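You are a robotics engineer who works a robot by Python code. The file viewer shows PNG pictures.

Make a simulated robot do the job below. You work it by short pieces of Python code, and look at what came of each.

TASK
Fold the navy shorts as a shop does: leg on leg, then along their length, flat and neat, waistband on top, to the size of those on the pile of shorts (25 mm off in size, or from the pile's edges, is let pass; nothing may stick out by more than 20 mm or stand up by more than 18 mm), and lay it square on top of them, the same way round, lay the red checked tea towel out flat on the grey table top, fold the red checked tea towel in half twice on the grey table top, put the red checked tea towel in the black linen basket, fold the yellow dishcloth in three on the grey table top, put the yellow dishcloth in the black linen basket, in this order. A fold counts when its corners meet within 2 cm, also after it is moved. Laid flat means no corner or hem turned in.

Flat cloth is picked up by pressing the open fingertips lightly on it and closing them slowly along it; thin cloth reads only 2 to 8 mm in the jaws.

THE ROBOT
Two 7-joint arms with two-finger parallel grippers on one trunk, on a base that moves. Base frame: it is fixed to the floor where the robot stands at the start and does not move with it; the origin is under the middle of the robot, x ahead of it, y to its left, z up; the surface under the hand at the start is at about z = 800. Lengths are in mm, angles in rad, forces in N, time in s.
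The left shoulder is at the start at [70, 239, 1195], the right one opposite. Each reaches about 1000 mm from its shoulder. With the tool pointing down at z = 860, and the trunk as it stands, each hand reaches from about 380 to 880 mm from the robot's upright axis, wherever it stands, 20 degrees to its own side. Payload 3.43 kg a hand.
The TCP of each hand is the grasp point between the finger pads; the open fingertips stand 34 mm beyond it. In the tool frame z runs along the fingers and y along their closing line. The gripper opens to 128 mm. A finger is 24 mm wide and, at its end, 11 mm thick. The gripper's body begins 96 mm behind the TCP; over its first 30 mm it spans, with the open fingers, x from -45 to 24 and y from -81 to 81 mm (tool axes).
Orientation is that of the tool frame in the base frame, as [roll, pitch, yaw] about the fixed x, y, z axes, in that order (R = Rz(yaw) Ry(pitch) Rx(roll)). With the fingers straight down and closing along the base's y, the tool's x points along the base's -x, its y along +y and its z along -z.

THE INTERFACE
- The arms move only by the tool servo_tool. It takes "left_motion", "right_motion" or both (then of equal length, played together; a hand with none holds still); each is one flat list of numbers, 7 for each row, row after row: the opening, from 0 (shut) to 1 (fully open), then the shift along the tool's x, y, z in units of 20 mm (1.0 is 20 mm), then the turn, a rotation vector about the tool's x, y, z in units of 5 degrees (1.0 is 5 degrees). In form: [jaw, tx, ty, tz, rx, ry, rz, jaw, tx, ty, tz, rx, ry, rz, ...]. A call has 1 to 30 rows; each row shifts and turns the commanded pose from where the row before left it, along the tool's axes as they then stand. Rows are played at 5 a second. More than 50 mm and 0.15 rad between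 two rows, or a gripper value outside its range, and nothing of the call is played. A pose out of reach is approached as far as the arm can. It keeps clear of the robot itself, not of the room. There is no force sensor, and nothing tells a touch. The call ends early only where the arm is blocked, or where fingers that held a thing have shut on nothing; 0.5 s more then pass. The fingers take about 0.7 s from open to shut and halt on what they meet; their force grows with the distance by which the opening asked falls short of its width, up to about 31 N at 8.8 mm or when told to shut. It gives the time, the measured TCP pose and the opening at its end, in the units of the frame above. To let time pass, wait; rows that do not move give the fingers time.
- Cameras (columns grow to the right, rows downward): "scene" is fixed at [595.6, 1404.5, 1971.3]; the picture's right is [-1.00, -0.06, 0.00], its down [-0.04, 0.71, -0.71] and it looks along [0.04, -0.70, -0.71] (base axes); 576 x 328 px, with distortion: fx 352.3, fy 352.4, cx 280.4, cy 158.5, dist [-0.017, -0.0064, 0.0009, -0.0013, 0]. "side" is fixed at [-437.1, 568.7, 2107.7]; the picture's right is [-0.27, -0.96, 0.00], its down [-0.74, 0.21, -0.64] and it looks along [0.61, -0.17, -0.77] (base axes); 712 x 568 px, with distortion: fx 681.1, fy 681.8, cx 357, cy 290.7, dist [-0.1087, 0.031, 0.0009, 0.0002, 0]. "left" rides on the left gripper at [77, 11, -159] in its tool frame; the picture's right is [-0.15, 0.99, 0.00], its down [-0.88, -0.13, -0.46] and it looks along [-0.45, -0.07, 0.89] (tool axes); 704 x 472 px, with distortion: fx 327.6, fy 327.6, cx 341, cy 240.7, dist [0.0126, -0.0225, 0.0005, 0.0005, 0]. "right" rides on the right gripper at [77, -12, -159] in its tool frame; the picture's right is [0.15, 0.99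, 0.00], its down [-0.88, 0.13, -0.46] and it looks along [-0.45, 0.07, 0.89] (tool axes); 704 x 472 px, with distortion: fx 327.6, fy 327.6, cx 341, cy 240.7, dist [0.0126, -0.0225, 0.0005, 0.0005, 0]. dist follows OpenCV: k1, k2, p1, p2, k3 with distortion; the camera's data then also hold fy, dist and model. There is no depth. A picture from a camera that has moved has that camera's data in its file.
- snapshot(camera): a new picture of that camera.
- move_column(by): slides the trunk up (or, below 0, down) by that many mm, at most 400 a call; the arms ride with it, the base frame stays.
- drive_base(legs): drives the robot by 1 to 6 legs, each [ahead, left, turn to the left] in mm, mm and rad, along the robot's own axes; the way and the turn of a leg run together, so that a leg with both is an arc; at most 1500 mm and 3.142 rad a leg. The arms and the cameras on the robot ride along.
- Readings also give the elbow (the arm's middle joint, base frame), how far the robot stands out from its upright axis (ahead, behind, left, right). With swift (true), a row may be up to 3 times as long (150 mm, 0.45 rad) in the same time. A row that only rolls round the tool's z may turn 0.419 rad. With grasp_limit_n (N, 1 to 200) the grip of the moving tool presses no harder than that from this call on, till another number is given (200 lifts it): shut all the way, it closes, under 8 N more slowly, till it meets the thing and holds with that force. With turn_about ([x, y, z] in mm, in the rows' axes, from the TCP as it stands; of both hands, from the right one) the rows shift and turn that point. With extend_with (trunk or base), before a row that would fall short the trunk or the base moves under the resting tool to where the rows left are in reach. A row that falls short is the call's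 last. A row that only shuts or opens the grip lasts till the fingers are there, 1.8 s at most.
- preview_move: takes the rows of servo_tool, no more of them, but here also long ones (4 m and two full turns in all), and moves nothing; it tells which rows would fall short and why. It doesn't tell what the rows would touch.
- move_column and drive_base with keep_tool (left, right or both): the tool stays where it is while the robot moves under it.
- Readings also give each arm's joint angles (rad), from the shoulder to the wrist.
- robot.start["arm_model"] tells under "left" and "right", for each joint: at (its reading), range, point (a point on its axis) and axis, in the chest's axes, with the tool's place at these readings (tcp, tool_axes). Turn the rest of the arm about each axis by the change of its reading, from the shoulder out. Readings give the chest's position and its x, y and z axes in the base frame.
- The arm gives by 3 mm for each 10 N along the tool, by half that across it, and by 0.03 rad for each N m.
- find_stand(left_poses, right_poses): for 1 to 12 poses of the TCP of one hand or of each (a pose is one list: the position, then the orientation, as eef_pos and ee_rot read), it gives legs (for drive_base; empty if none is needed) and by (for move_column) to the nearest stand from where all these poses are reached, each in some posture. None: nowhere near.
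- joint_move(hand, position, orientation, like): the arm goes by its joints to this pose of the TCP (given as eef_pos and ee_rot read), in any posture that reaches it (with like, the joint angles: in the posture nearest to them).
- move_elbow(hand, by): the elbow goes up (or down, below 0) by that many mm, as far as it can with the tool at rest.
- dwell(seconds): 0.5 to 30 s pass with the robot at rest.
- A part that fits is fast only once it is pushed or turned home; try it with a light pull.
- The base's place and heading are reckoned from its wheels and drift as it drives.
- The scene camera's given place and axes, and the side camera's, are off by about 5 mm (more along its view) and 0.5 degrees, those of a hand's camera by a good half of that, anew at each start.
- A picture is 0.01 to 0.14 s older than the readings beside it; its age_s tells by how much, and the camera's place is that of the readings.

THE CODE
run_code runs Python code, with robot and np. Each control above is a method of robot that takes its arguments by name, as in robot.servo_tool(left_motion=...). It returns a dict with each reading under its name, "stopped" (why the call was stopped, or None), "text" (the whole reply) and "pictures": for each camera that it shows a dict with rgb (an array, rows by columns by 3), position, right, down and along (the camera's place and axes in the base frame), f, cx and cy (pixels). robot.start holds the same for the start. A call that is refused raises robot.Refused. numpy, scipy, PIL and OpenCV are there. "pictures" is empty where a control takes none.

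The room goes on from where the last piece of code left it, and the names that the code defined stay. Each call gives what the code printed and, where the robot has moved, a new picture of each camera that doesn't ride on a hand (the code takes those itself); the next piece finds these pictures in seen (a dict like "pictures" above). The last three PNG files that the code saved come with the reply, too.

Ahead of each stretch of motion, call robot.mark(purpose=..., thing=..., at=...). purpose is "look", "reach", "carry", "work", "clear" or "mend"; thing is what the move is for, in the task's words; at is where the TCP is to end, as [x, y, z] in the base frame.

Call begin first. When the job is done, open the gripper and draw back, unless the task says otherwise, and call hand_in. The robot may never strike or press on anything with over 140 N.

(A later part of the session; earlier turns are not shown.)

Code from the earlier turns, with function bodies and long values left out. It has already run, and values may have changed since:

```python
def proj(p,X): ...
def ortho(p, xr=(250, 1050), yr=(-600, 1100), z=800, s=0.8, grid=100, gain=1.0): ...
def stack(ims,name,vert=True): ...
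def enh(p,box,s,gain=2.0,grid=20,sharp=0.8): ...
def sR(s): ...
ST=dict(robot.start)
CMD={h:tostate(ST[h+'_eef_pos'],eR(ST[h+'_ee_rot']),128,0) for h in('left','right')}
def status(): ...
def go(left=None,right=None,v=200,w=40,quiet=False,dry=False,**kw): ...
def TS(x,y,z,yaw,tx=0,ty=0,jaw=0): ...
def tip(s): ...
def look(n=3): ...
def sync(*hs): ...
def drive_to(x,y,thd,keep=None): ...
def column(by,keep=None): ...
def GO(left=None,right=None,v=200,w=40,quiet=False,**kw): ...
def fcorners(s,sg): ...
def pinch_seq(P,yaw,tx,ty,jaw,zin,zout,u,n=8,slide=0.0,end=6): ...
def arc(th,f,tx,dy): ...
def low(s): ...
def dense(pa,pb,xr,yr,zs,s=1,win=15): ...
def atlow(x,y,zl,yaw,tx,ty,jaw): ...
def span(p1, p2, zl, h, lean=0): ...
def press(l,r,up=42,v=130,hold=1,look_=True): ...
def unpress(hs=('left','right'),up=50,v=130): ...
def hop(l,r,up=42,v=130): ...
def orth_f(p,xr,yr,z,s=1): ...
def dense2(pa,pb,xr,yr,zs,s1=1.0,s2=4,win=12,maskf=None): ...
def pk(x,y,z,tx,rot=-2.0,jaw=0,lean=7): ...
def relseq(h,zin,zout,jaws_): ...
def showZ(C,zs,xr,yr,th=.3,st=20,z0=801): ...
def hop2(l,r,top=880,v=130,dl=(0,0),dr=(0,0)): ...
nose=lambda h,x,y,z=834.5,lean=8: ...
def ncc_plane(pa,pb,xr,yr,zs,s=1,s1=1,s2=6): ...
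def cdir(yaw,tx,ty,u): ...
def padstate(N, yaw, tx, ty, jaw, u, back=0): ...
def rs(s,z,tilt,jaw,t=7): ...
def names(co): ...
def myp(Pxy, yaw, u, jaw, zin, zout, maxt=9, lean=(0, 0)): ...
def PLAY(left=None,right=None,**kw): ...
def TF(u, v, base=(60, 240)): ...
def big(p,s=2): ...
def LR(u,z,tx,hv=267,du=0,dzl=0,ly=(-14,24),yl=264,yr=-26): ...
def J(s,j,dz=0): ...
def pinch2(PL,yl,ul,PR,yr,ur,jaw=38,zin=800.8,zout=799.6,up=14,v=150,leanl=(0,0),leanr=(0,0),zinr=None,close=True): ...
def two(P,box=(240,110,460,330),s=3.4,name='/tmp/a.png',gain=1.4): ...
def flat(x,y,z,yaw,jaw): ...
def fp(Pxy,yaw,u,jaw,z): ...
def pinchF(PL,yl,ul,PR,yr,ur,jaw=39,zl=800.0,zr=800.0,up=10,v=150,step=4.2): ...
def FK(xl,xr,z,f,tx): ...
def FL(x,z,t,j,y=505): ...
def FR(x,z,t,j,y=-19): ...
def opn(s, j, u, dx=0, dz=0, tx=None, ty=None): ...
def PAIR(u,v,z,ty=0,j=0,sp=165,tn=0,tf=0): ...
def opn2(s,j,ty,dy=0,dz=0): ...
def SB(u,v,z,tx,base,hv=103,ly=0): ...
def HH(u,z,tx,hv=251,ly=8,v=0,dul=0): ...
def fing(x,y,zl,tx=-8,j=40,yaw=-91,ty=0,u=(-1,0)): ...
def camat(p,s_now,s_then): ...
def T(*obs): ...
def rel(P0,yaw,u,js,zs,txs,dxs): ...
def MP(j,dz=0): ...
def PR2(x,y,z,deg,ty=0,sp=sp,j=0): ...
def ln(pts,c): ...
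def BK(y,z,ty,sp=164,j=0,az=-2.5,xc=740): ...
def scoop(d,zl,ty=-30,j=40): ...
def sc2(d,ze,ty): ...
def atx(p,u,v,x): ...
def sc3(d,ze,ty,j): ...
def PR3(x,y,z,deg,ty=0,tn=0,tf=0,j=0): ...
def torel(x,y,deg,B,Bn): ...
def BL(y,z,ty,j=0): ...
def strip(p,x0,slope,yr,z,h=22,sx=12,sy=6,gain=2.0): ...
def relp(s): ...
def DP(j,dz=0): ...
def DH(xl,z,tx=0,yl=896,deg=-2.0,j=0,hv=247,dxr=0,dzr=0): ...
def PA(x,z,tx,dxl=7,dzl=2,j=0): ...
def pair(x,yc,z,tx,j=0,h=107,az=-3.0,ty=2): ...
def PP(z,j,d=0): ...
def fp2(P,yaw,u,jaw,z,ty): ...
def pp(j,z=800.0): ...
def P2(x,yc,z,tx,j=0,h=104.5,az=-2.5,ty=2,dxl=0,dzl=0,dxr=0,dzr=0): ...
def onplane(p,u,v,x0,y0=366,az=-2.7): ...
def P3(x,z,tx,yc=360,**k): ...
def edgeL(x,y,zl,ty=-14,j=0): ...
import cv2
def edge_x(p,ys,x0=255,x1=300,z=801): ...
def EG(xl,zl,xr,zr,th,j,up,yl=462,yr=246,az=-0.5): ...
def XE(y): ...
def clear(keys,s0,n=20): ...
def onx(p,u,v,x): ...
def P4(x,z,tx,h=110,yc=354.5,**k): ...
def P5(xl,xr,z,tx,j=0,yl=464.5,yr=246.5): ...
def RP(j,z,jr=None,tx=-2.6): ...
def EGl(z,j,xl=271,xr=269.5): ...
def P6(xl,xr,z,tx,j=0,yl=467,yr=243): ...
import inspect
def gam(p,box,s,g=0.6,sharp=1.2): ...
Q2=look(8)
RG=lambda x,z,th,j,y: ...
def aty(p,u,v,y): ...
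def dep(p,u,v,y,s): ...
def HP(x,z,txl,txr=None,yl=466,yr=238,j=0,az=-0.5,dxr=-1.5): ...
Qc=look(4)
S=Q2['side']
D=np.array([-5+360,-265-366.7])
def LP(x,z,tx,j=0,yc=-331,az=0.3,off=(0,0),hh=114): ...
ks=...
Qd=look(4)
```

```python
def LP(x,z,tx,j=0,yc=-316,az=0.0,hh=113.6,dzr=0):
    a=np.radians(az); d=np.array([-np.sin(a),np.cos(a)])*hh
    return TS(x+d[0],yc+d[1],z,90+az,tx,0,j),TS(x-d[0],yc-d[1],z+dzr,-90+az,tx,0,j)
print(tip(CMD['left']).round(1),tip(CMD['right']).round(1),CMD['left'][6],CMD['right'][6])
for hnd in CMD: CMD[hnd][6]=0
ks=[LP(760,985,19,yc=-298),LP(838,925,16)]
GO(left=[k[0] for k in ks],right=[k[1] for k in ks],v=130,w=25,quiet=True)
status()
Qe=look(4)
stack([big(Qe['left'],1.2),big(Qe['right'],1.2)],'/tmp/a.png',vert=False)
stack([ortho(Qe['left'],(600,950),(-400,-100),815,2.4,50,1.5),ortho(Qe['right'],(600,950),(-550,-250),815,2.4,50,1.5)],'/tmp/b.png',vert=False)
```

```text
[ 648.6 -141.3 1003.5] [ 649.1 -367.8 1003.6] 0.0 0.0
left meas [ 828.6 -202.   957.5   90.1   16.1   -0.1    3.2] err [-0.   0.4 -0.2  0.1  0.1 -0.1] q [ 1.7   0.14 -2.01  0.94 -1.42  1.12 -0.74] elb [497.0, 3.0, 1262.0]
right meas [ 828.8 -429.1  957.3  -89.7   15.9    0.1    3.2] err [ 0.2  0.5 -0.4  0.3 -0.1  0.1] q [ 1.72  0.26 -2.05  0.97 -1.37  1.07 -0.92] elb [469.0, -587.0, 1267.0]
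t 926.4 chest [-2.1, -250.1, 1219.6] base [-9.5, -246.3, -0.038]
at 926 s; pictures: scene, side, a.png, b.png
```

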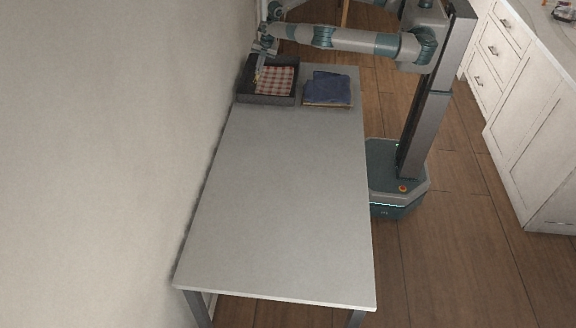

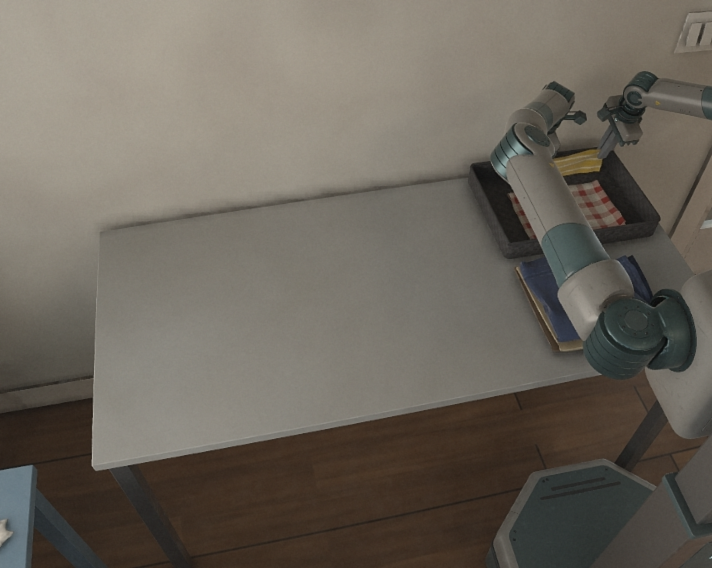

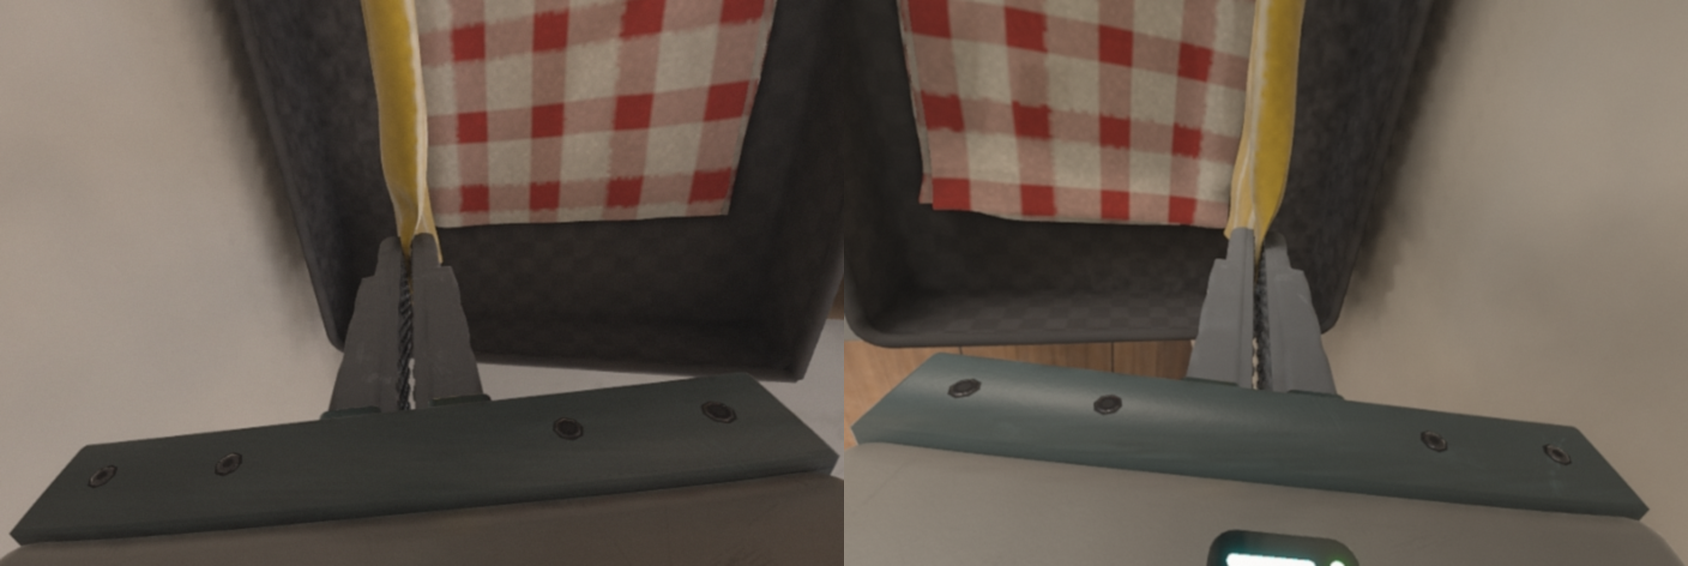

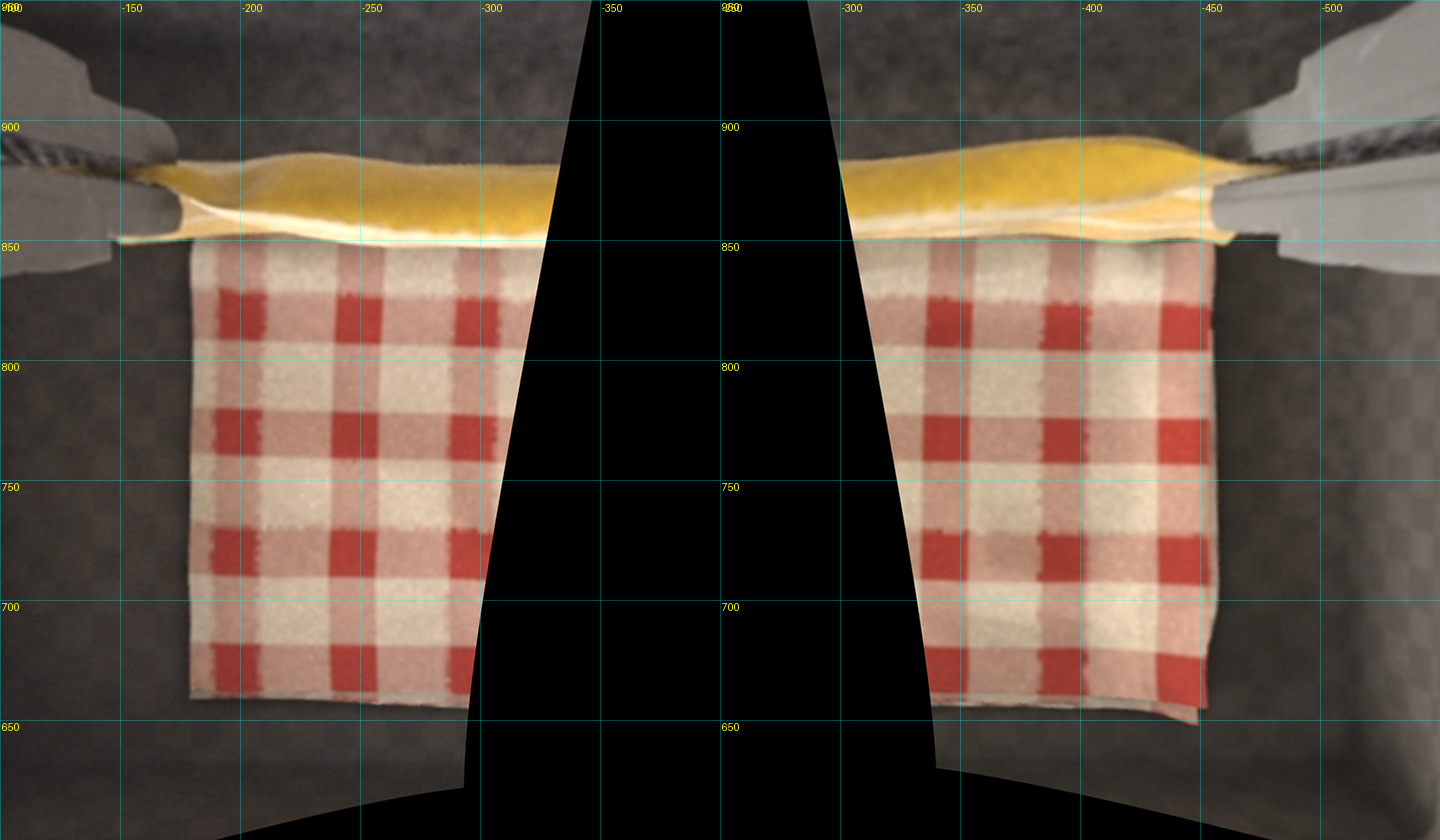

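```python
def redc(p,x,y,z=815,r=19):
    A=orth_f(p,(x-r,x+r),(y-r,y+r),z,3)
    q=A[...,0]/(A[...,1]+A[...,2]+1e-3)
    m=(q>1.25)&(A[...,2]/(A[...,1]+1e-3)>0.6)
    n,lab,st,cen=cv2.connectedComponentsWithStats(m.astype(np.uint8))
    if n<2: return None
    i=1+np.argmax(st[1:,4]); c=cen[i]
    X=np.array([x+r-c[1]/3,y+r-c[0]/3,z]); return proj(p,X),st[i,4]/9
for hnd,ys in(('left',(-199,-248)),('right',(-344,-393,-443))):
    for y in ys:
        for x in(816,768,670):
            a=redc(Qd[hnd],x,y);b=redc(Qe[hnd],x,y)
            if a and b: print(hnd,T((Qd[hnd],*a[0]),(Qe[hnd],*b[0])),round(a[1]),round(b[1]))
stack([enh(Qd['right'],(280,150,440,230),8,gain=1.6,grid=10),enh(Qe['right'],(50,130,330,210),5,gain=1.6,grid=10)],'/tmp/a.png')
```

```text
left (array([ 818.3, -200. ,  814.7]), [0.2, 0.2]) 259 265
left (array([ 770.2, -197.8,  812.6]), [0.1, 0.1]) 212 268
left (array([ 671.7, -198. ,  814.7]), [0.1, 0.1]) 246 278
left (array([ 816.9, -248.8,  812.7]), [0.2, 0.2]) 274 285
left (array([ 768.6, -246.8,  809.6]), [0.2, 0.2]) 136 293
left (array([ 671. , -246.9,  813.2]), [0.1, 0.1]) 271 289
right (array([ 815.5, -345.2,  812.3]), [0.2, 0.2]) 241 293
right (array([ 767.2, -344. ,  810.6]), [0.3, 0.3]) 245 296
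right (array([ 670.3, -343.9,  812.5]), [0.1, 0.1]) 283 282
right (array([ 813.8, -394.4,  812.4]), [0.3, 0.3]) 215 262
right (array([ 766.3, -394. ,  810.7]), [0.3, 0.3]) 206 260
right (array([ 669.4, -393.4,  812.7]), [0.3, 0.3]) 244 285
right (array([ 812.6, -441.5,  820.3]), [0.1, 0.1]) 209 290
right (array([ 766.5, -438.6,  827.3]), [0.3, 0.3]) 100 304
right (array([ 671.7, -438.1,  828.7]), [0.3, 0.3]) 301 328
at 926 s; pictures: a.png
```

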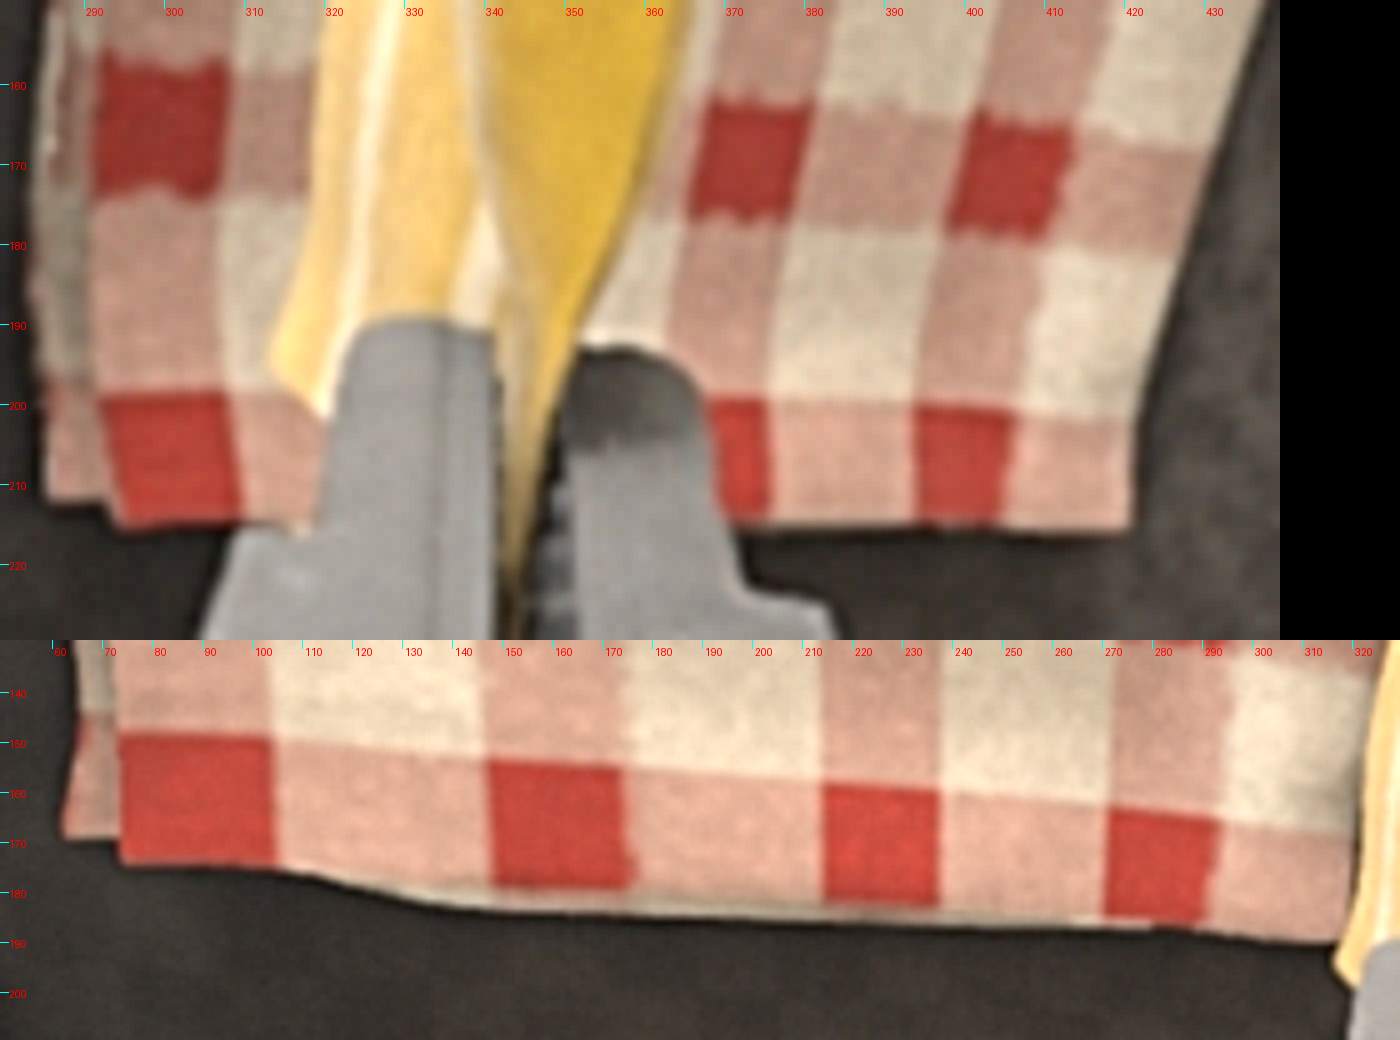

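```python
def LT(x,zl,tx,dz=0,j=0,yc=-319.5,hh=113.6):
    ph=np.arcsin(dz/2/hh); ty=-np.degrees(ph); d=hh*np.cos(ph)
    return TS(x,yc+d,zl,90,tx,ty,j),TS(x,yc-d,zl+dz,-90,tx,ty,j)
lay=[LT(851,897,16,5),LT(826,879,18,8),LT(796,854,22,11),LT(768,831,27,13),LT(748,824,29,13)]
print([(round(low(k[0]),1),round(low(k[1]),1)) for k in lay])
GO(left=[k[0] for k in lay],right=[k[1] for k in lay],v=50,w=20,quiet=True)
status()
Qf=look(4)
stack([big(Qf['left'],1.2),big(Qf['right'],1.2)],'/tmp/a.png',vert=False)
stack([ortho(Qf['left'],(680,880),(-320,-140),816,4,20,1.5),ortho(Qf['right'],(680,880),(-490,-310),820,4,20,1.5)],'/tmp/b.png',vert=False)
```

```text
[(np.float64(893.3), np.float64(898.3)), (np.float64(874.7), np.float64(882.7)), (np.float64(848.8), np.float64(859.8)), (np.float64(824.7), np.float64(837.7)), (np.float64(817.3), np.float64(830.3))]
left meas [ 731.  -202.9  854.2   90.    28.8   -3.2    3.2] err [-0.5  1.3  0.5 -0.  -0.2  0. ] q [ 1.66  0.3  -2.16  1.57 -2.08  0.88  0.04] elb [491.0, 72.0, 1240.0]
right meas [ 731.3 -430.3  866.7  -90.1   29.    -3.4    3.2] err [-0.2  0.8  0.  -0.1 -0.  -0.1] q [ 1.67  0.43 -2.15  1.6  -2.09  0.93 -0.14] elb [447.0, -659.0, 1246.0]
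t 930.4 chest [-2.9, -249.9, 1221.7] base [-9.5, -246.3, -0.038]
at 930 s; pictures: scene, side, a.png, b.png
```

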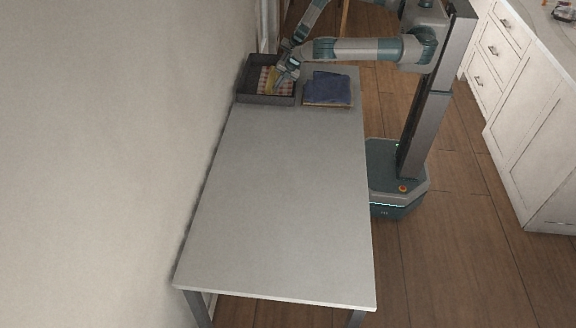

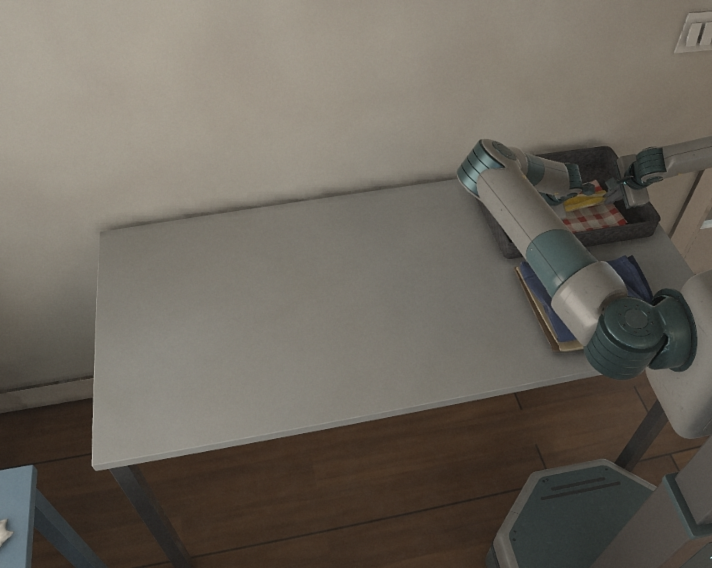

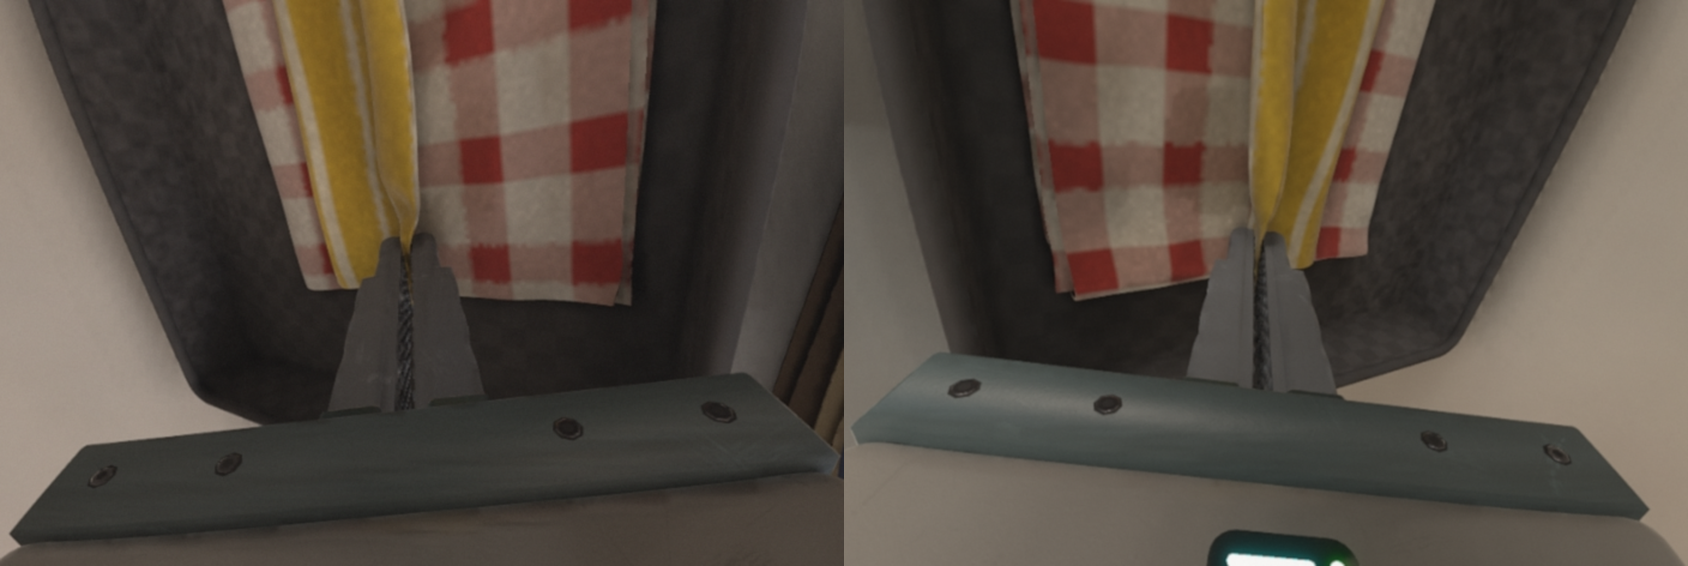

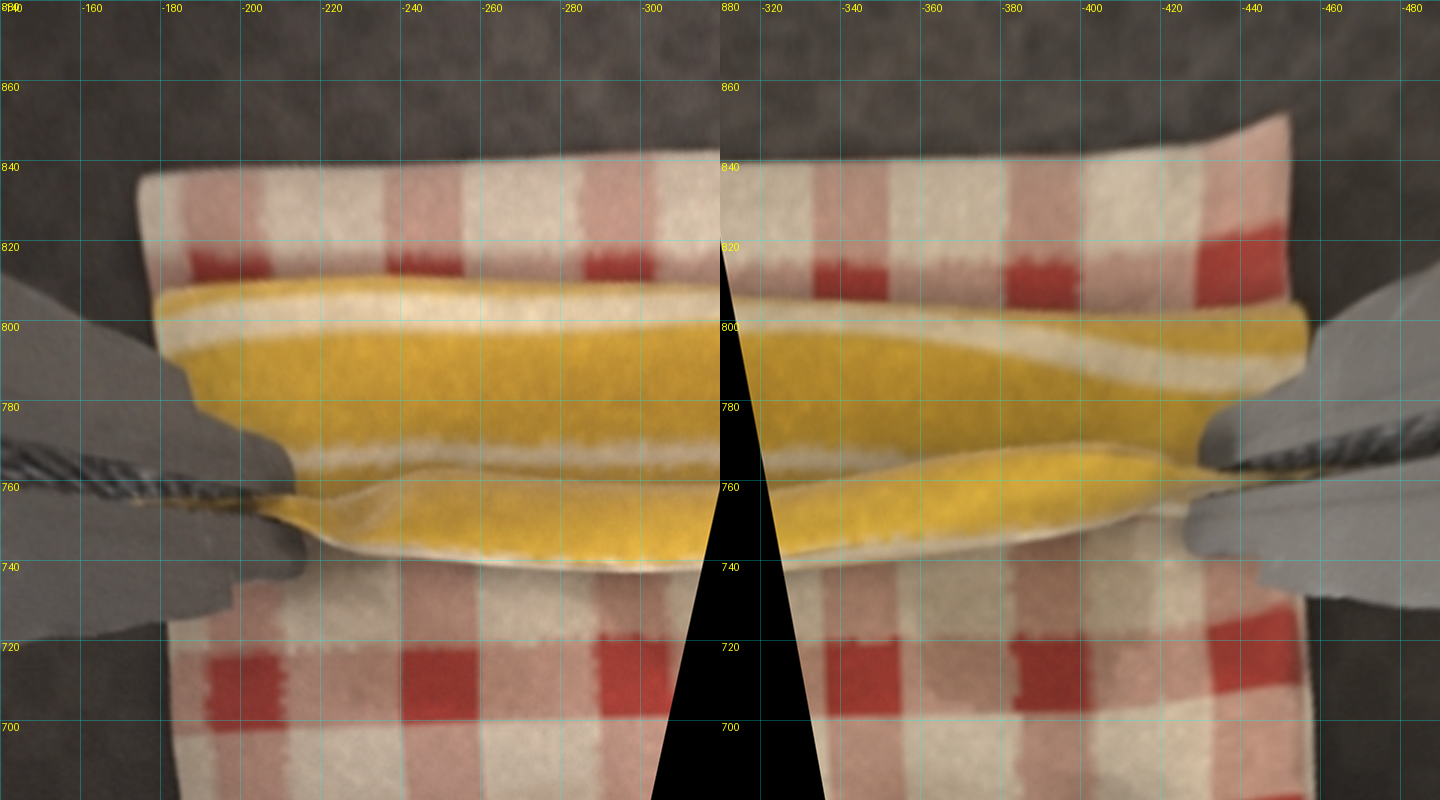

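```python
stack([ortho(Qf['left'],(600,760),(-310,-140),813,4,20,1.7),ortho(Qf['right'],(600,760),(-490,-320),813,4,20,1.7)],'/tmp/b.png',vert=False)
stack([enh(Qf['left'],(440,150,560,280),6,gain=1.9,grid=10),enh(Qf['right'],(140,150,260,280),6,gain=1.9,grid=10)],'/tmp/a.png',vert=False)
print(Qf['left']['position'],Qf['right']['position'])
```

```text
[ 645.72 -273.71  987.53] [ 645.58 -345.14  994.72]
at 930 s; pictures: b.png, a.png
```

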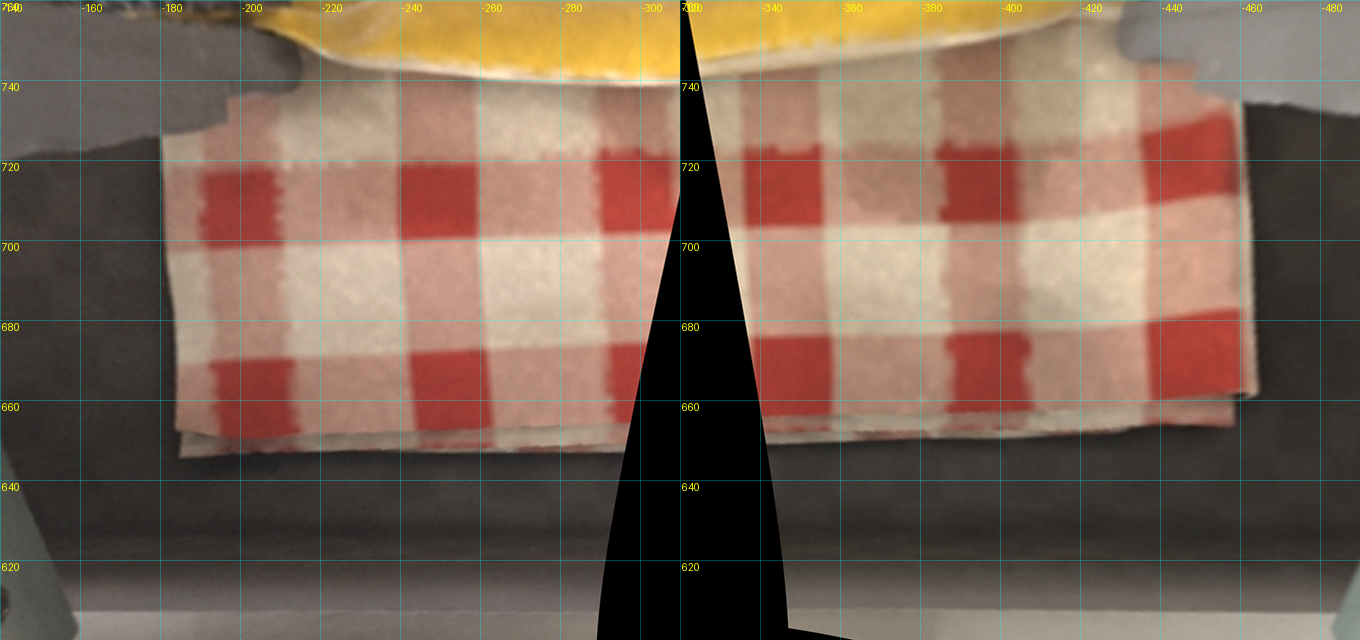

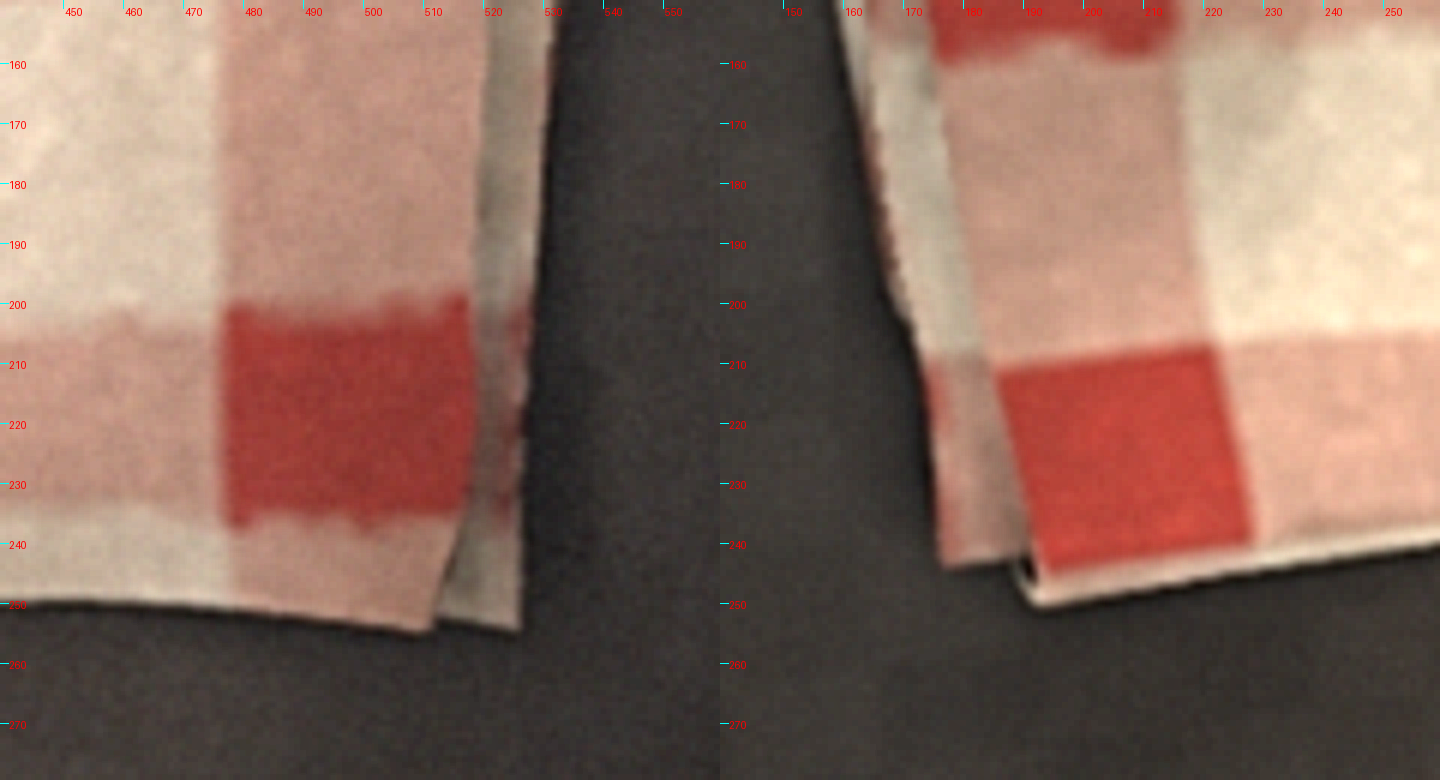

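```python
sl,sr=CMD['left'].copy(),CMD['right'].copy()
robot.mark(purpose="clear",thing="yellow dishcloth",at=[700,-200,900])
seq=[(10,0,0.5),(18,0,1),(27,-1,1.5),(36,-2,2),(45,-3,3),(54,-4,5),(60,-5,10),(62,-5,18)]
PLAY(left=[opn(sl,j,(-1,0),dx,dz) for j,dx,dz in seq],right=[opn(sr,j,(-1,0),dx,dz+1) for j,dx,dz in seq],quiet=True)
status()
Qg=look(4)
stack([big(Qg['left'],1.2),big(Qg['right'],1.2)],'/tmp/a.png',vert=False)
stack([ortho(Qg['left'],(680,880),(-320,-140),818,4,20,1.5),ortho(Qg['right'],(680,880),(-490,-310),824,4,20,1.5)],'/tmp/b.png',vert=False)
```

```text
left meas [ 698.5 -203.2  886.4   89.9   29.1   -3.1   60.5] err [-0.9  1.5 -0.3 -0.1  0.1  0.2] q [ 1.71  0.34 -2.14  1.72 -2.11  0.96  0.12] elb [485.0, 88.0, 1263.0]
right meas [ 699.4 -431.4  900.5  -90.1   29.    -3.3   60.5] err [-0.   0.1 -0.2 -0.1  0.  -0. ] q [ 1.74  0.48 -2.13  1.75 -2.1   1.   -0.08] elb [436.0, -679.0, 1269.0]
t 932.6 chest [-3.0, -250.1, 1221.6] base [-9.5, -246.3, -0.038]
at 933 s; pictures: scene, side, a.png, b.png
```

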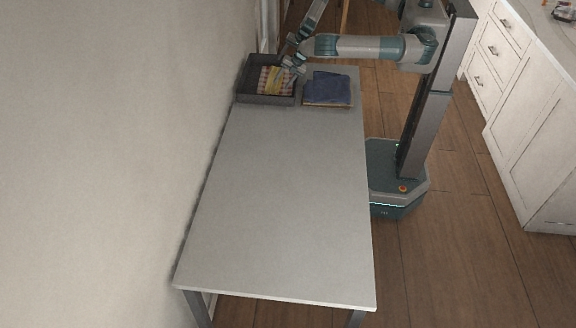

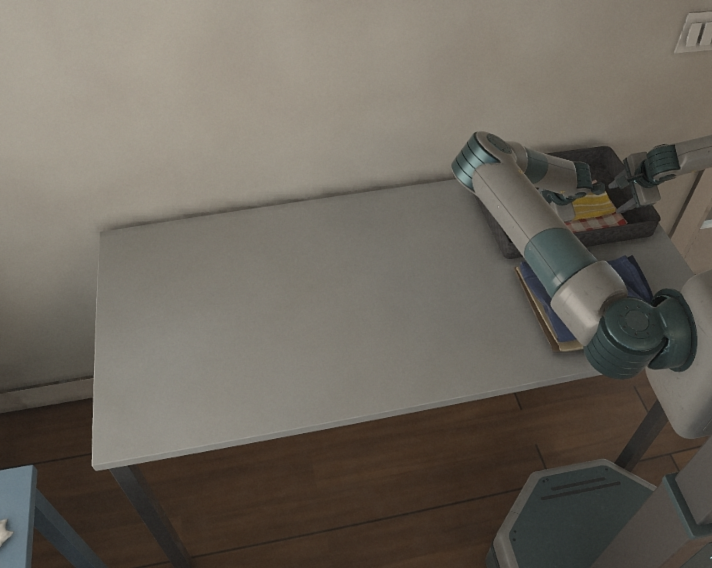

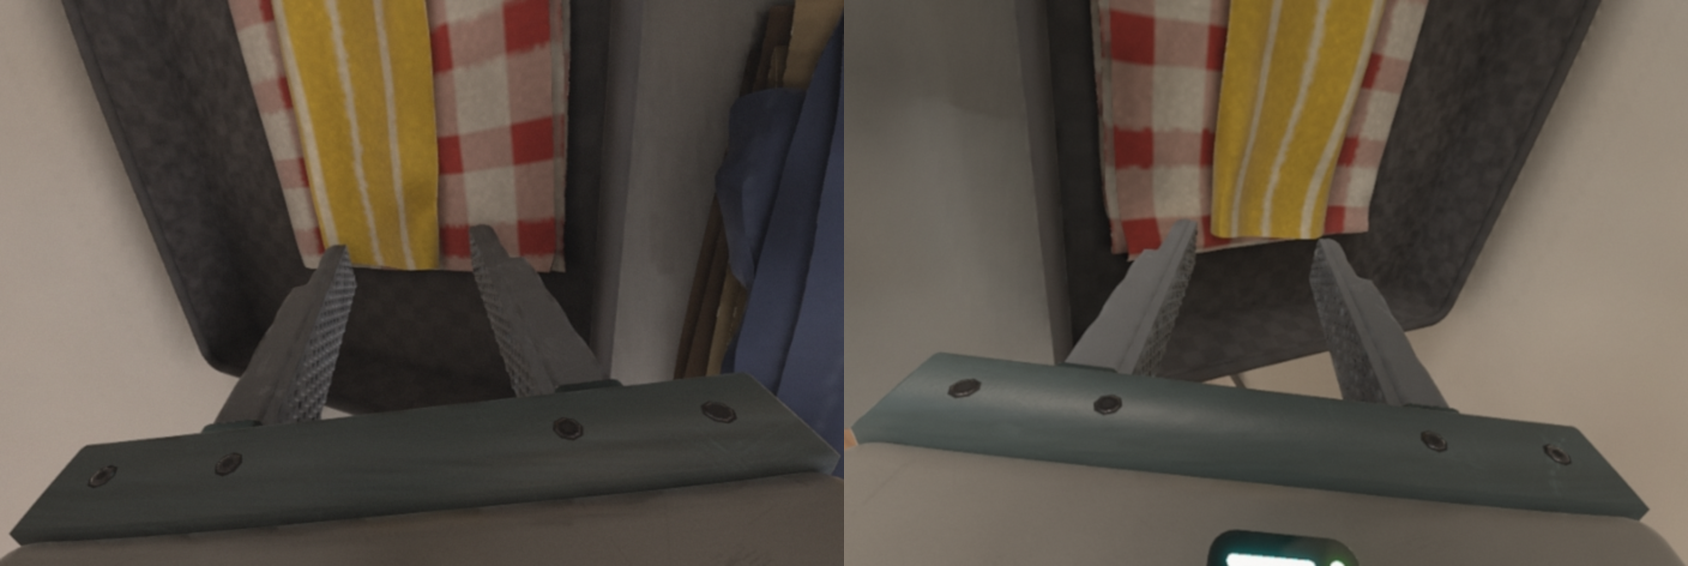

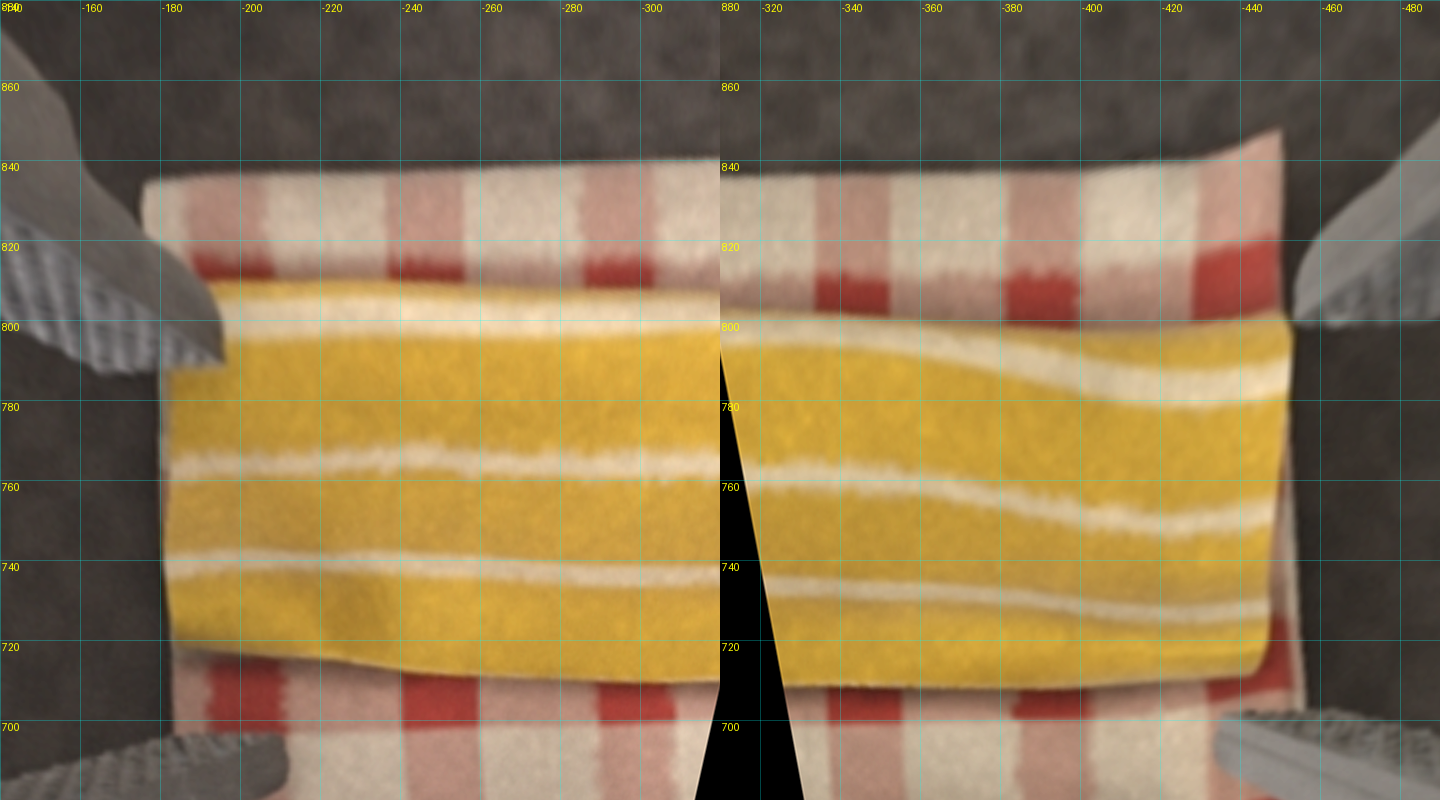

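```python
u1=(TS(722,-195,900,90,22,-10,80),TS(722,-442,908,-90,22,8,80))
u2=(TS(742,-135,912,90,14,-48,110),TS(738,-497,918,-90,14,48,110))
print(low(u1[0]),low(u2[0]),low(u2[1]))
robot.mark(purpose="clear",thing="yellow dishcloth",at=[float(v) for v in u2[0][:3]])
GO(left=[u1[0],u2[0]],right=[u1[1],u2[1]],v=120,w=35,quiet=True)
status()
Qh=look(8)
stack([big(Qh['left'],1.2),big(Qh['right'],1.2)],'/tmp/a.png',vert=False)
print(proj(Qh['left'],np.array([[810,-182,820],[715,-182,820.]])),proj(Qh['right'],np.array([[800,-448,830],[710,-445,830.]])))
```

```text
878.4009953368486 888.6969280403207 894.6969280403207
left meas [ 734.6 -108.6  934.3   90.    13.9  -48.   110.5] err [-0.1  1.4  0.4  0.  -0.1 -0. ] q [ 1.38  0.77 -1.6   1.41 -0.98  0.73 -1.26] elb [404.0, 250.0, 1156.0]
right meas [ 730.3 -522.3  939.3  -90.1   14.2   48.   108.7] err [-0.4 -0.3 -0.6 -0.1  0.2 -0. ] q [ 1.37  0.81 -1.56  1.22 -0.83  0.94 -1.54] elb [355.0, -790.0, 1157.0]
t 935.1 chest [-3.3, -249.9, 1219.8] base [-9.5, -246.3, -0.038]
[[304.44 217.02]
 [401.33 202.62]] [[373.81 207.99]
 [281.49 191.  ]]
at 935 s; pictures: scene, side, a.png
```

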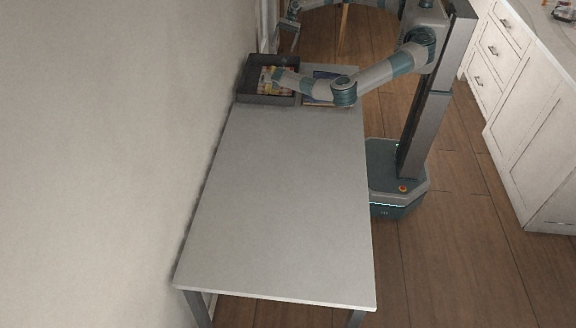

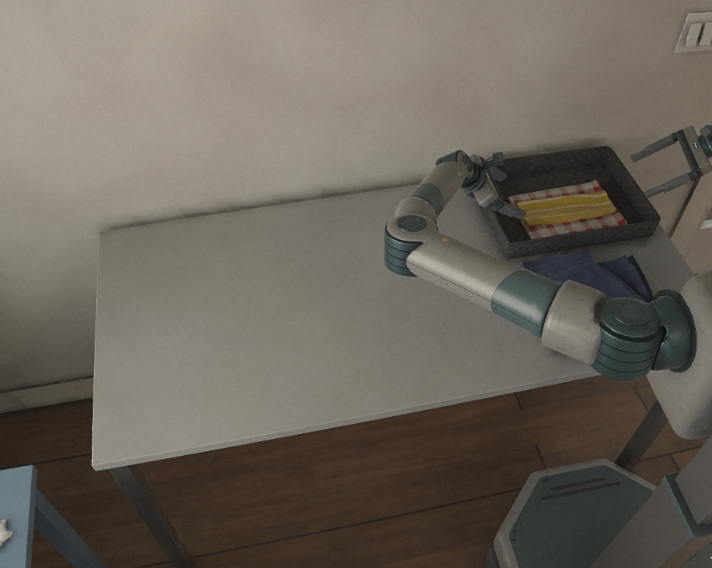

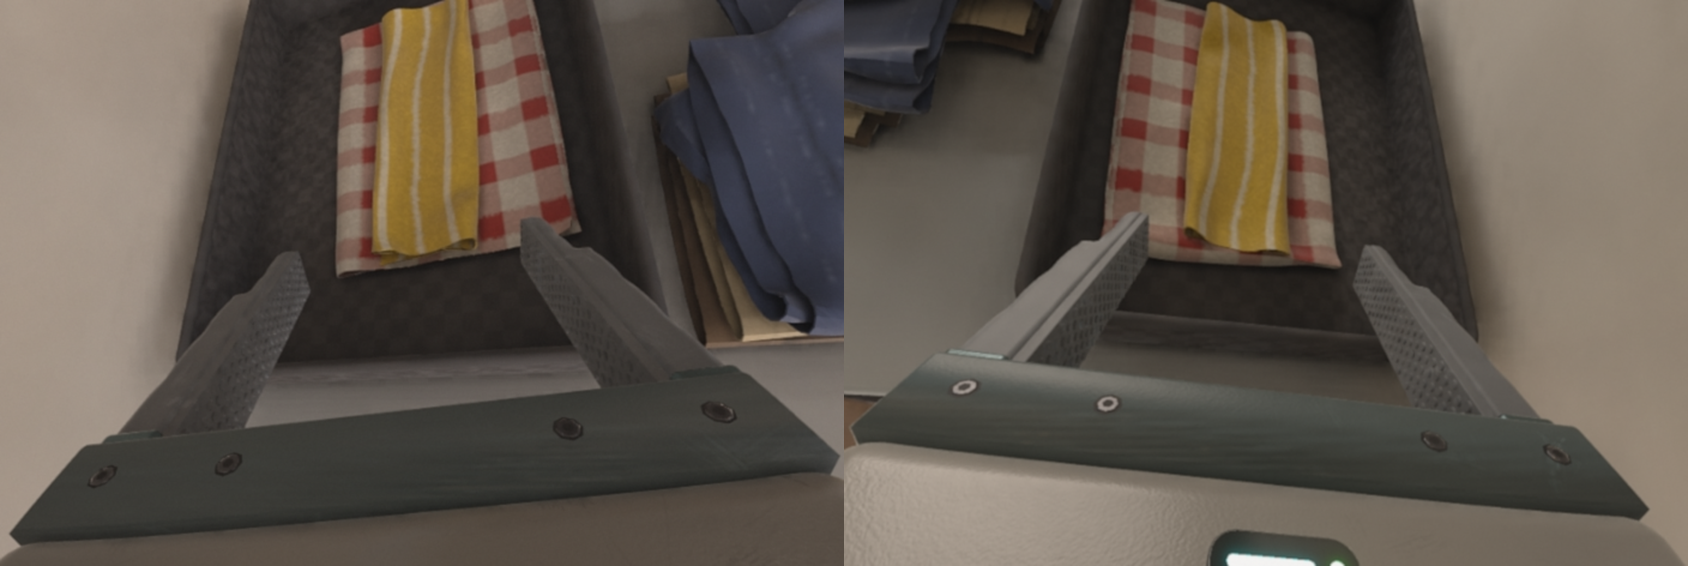

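```python
Qh=look(12)
stack([enh(Qh['left'],(295,180,415,235),12,gain=2.0,grid=10),enh(Qh['right'],(270,175,390,230),12,gain=2.0,grid=10)],'/tmp/a.png')
print(Qh['left']['position'],Qh['right']['position'])
```

```text
[ 683.1   -49.55 1088.39] [ 677.01 -586.34 1094.22]
at 935 s; pictures: a.png
```

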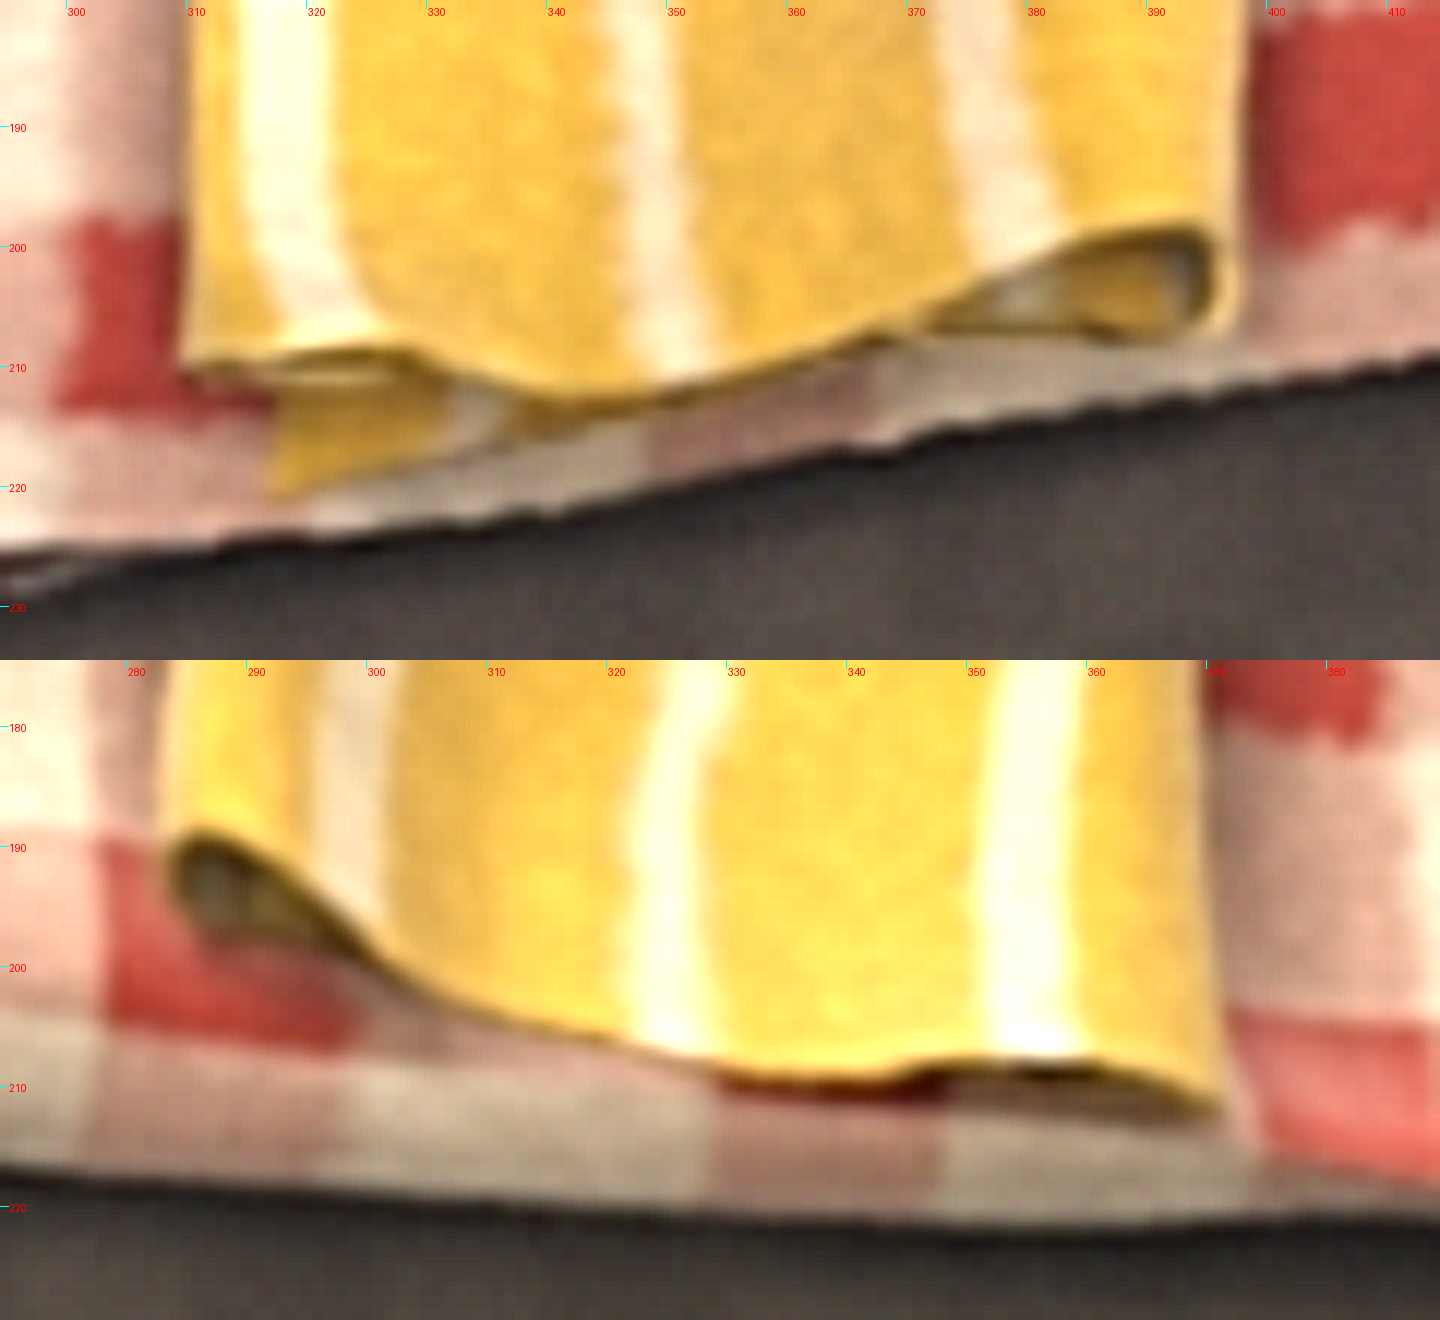

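```python
for cand in [TS(752,-515,912,-90,16,68,110),TS(745,-510,912,-90,22,66,110),TS(735,-505,912,-90,25,64,110)]:
    r=go(right=[cand],dry=True); 
    Rm=sR(cand); print(cand.round(0),'cam',(cand[:3]+Rm@np.array([77,-12,-159])).round(0),'low',round(low(cand)),'body low',round(min((cand[:3]+Rm@np.array([a,b,c]))[2] for a in(-45,24) for b in(-81,81) for c in(-96,-126))))
```

```text
preview 4 rows: every row is in reach
[ 745. -546.  924.  -90.   16.   68.  110.] cam [ 688. -660. 1046.] low 887 body low 898
preview 4 rows: every row is in reach
[ 735. -540.  924.  -90.   22.   66.  110.] cam [ 662. -647. 1044.] low 881 body low 893
preview 4 rows: every row is in reach
[ 723. -535.  924.  -90.   25.   64.  110.] cam [ 642. -635. 1045.] low 879 body low 893
at 935 s; pictures: scene, side
```

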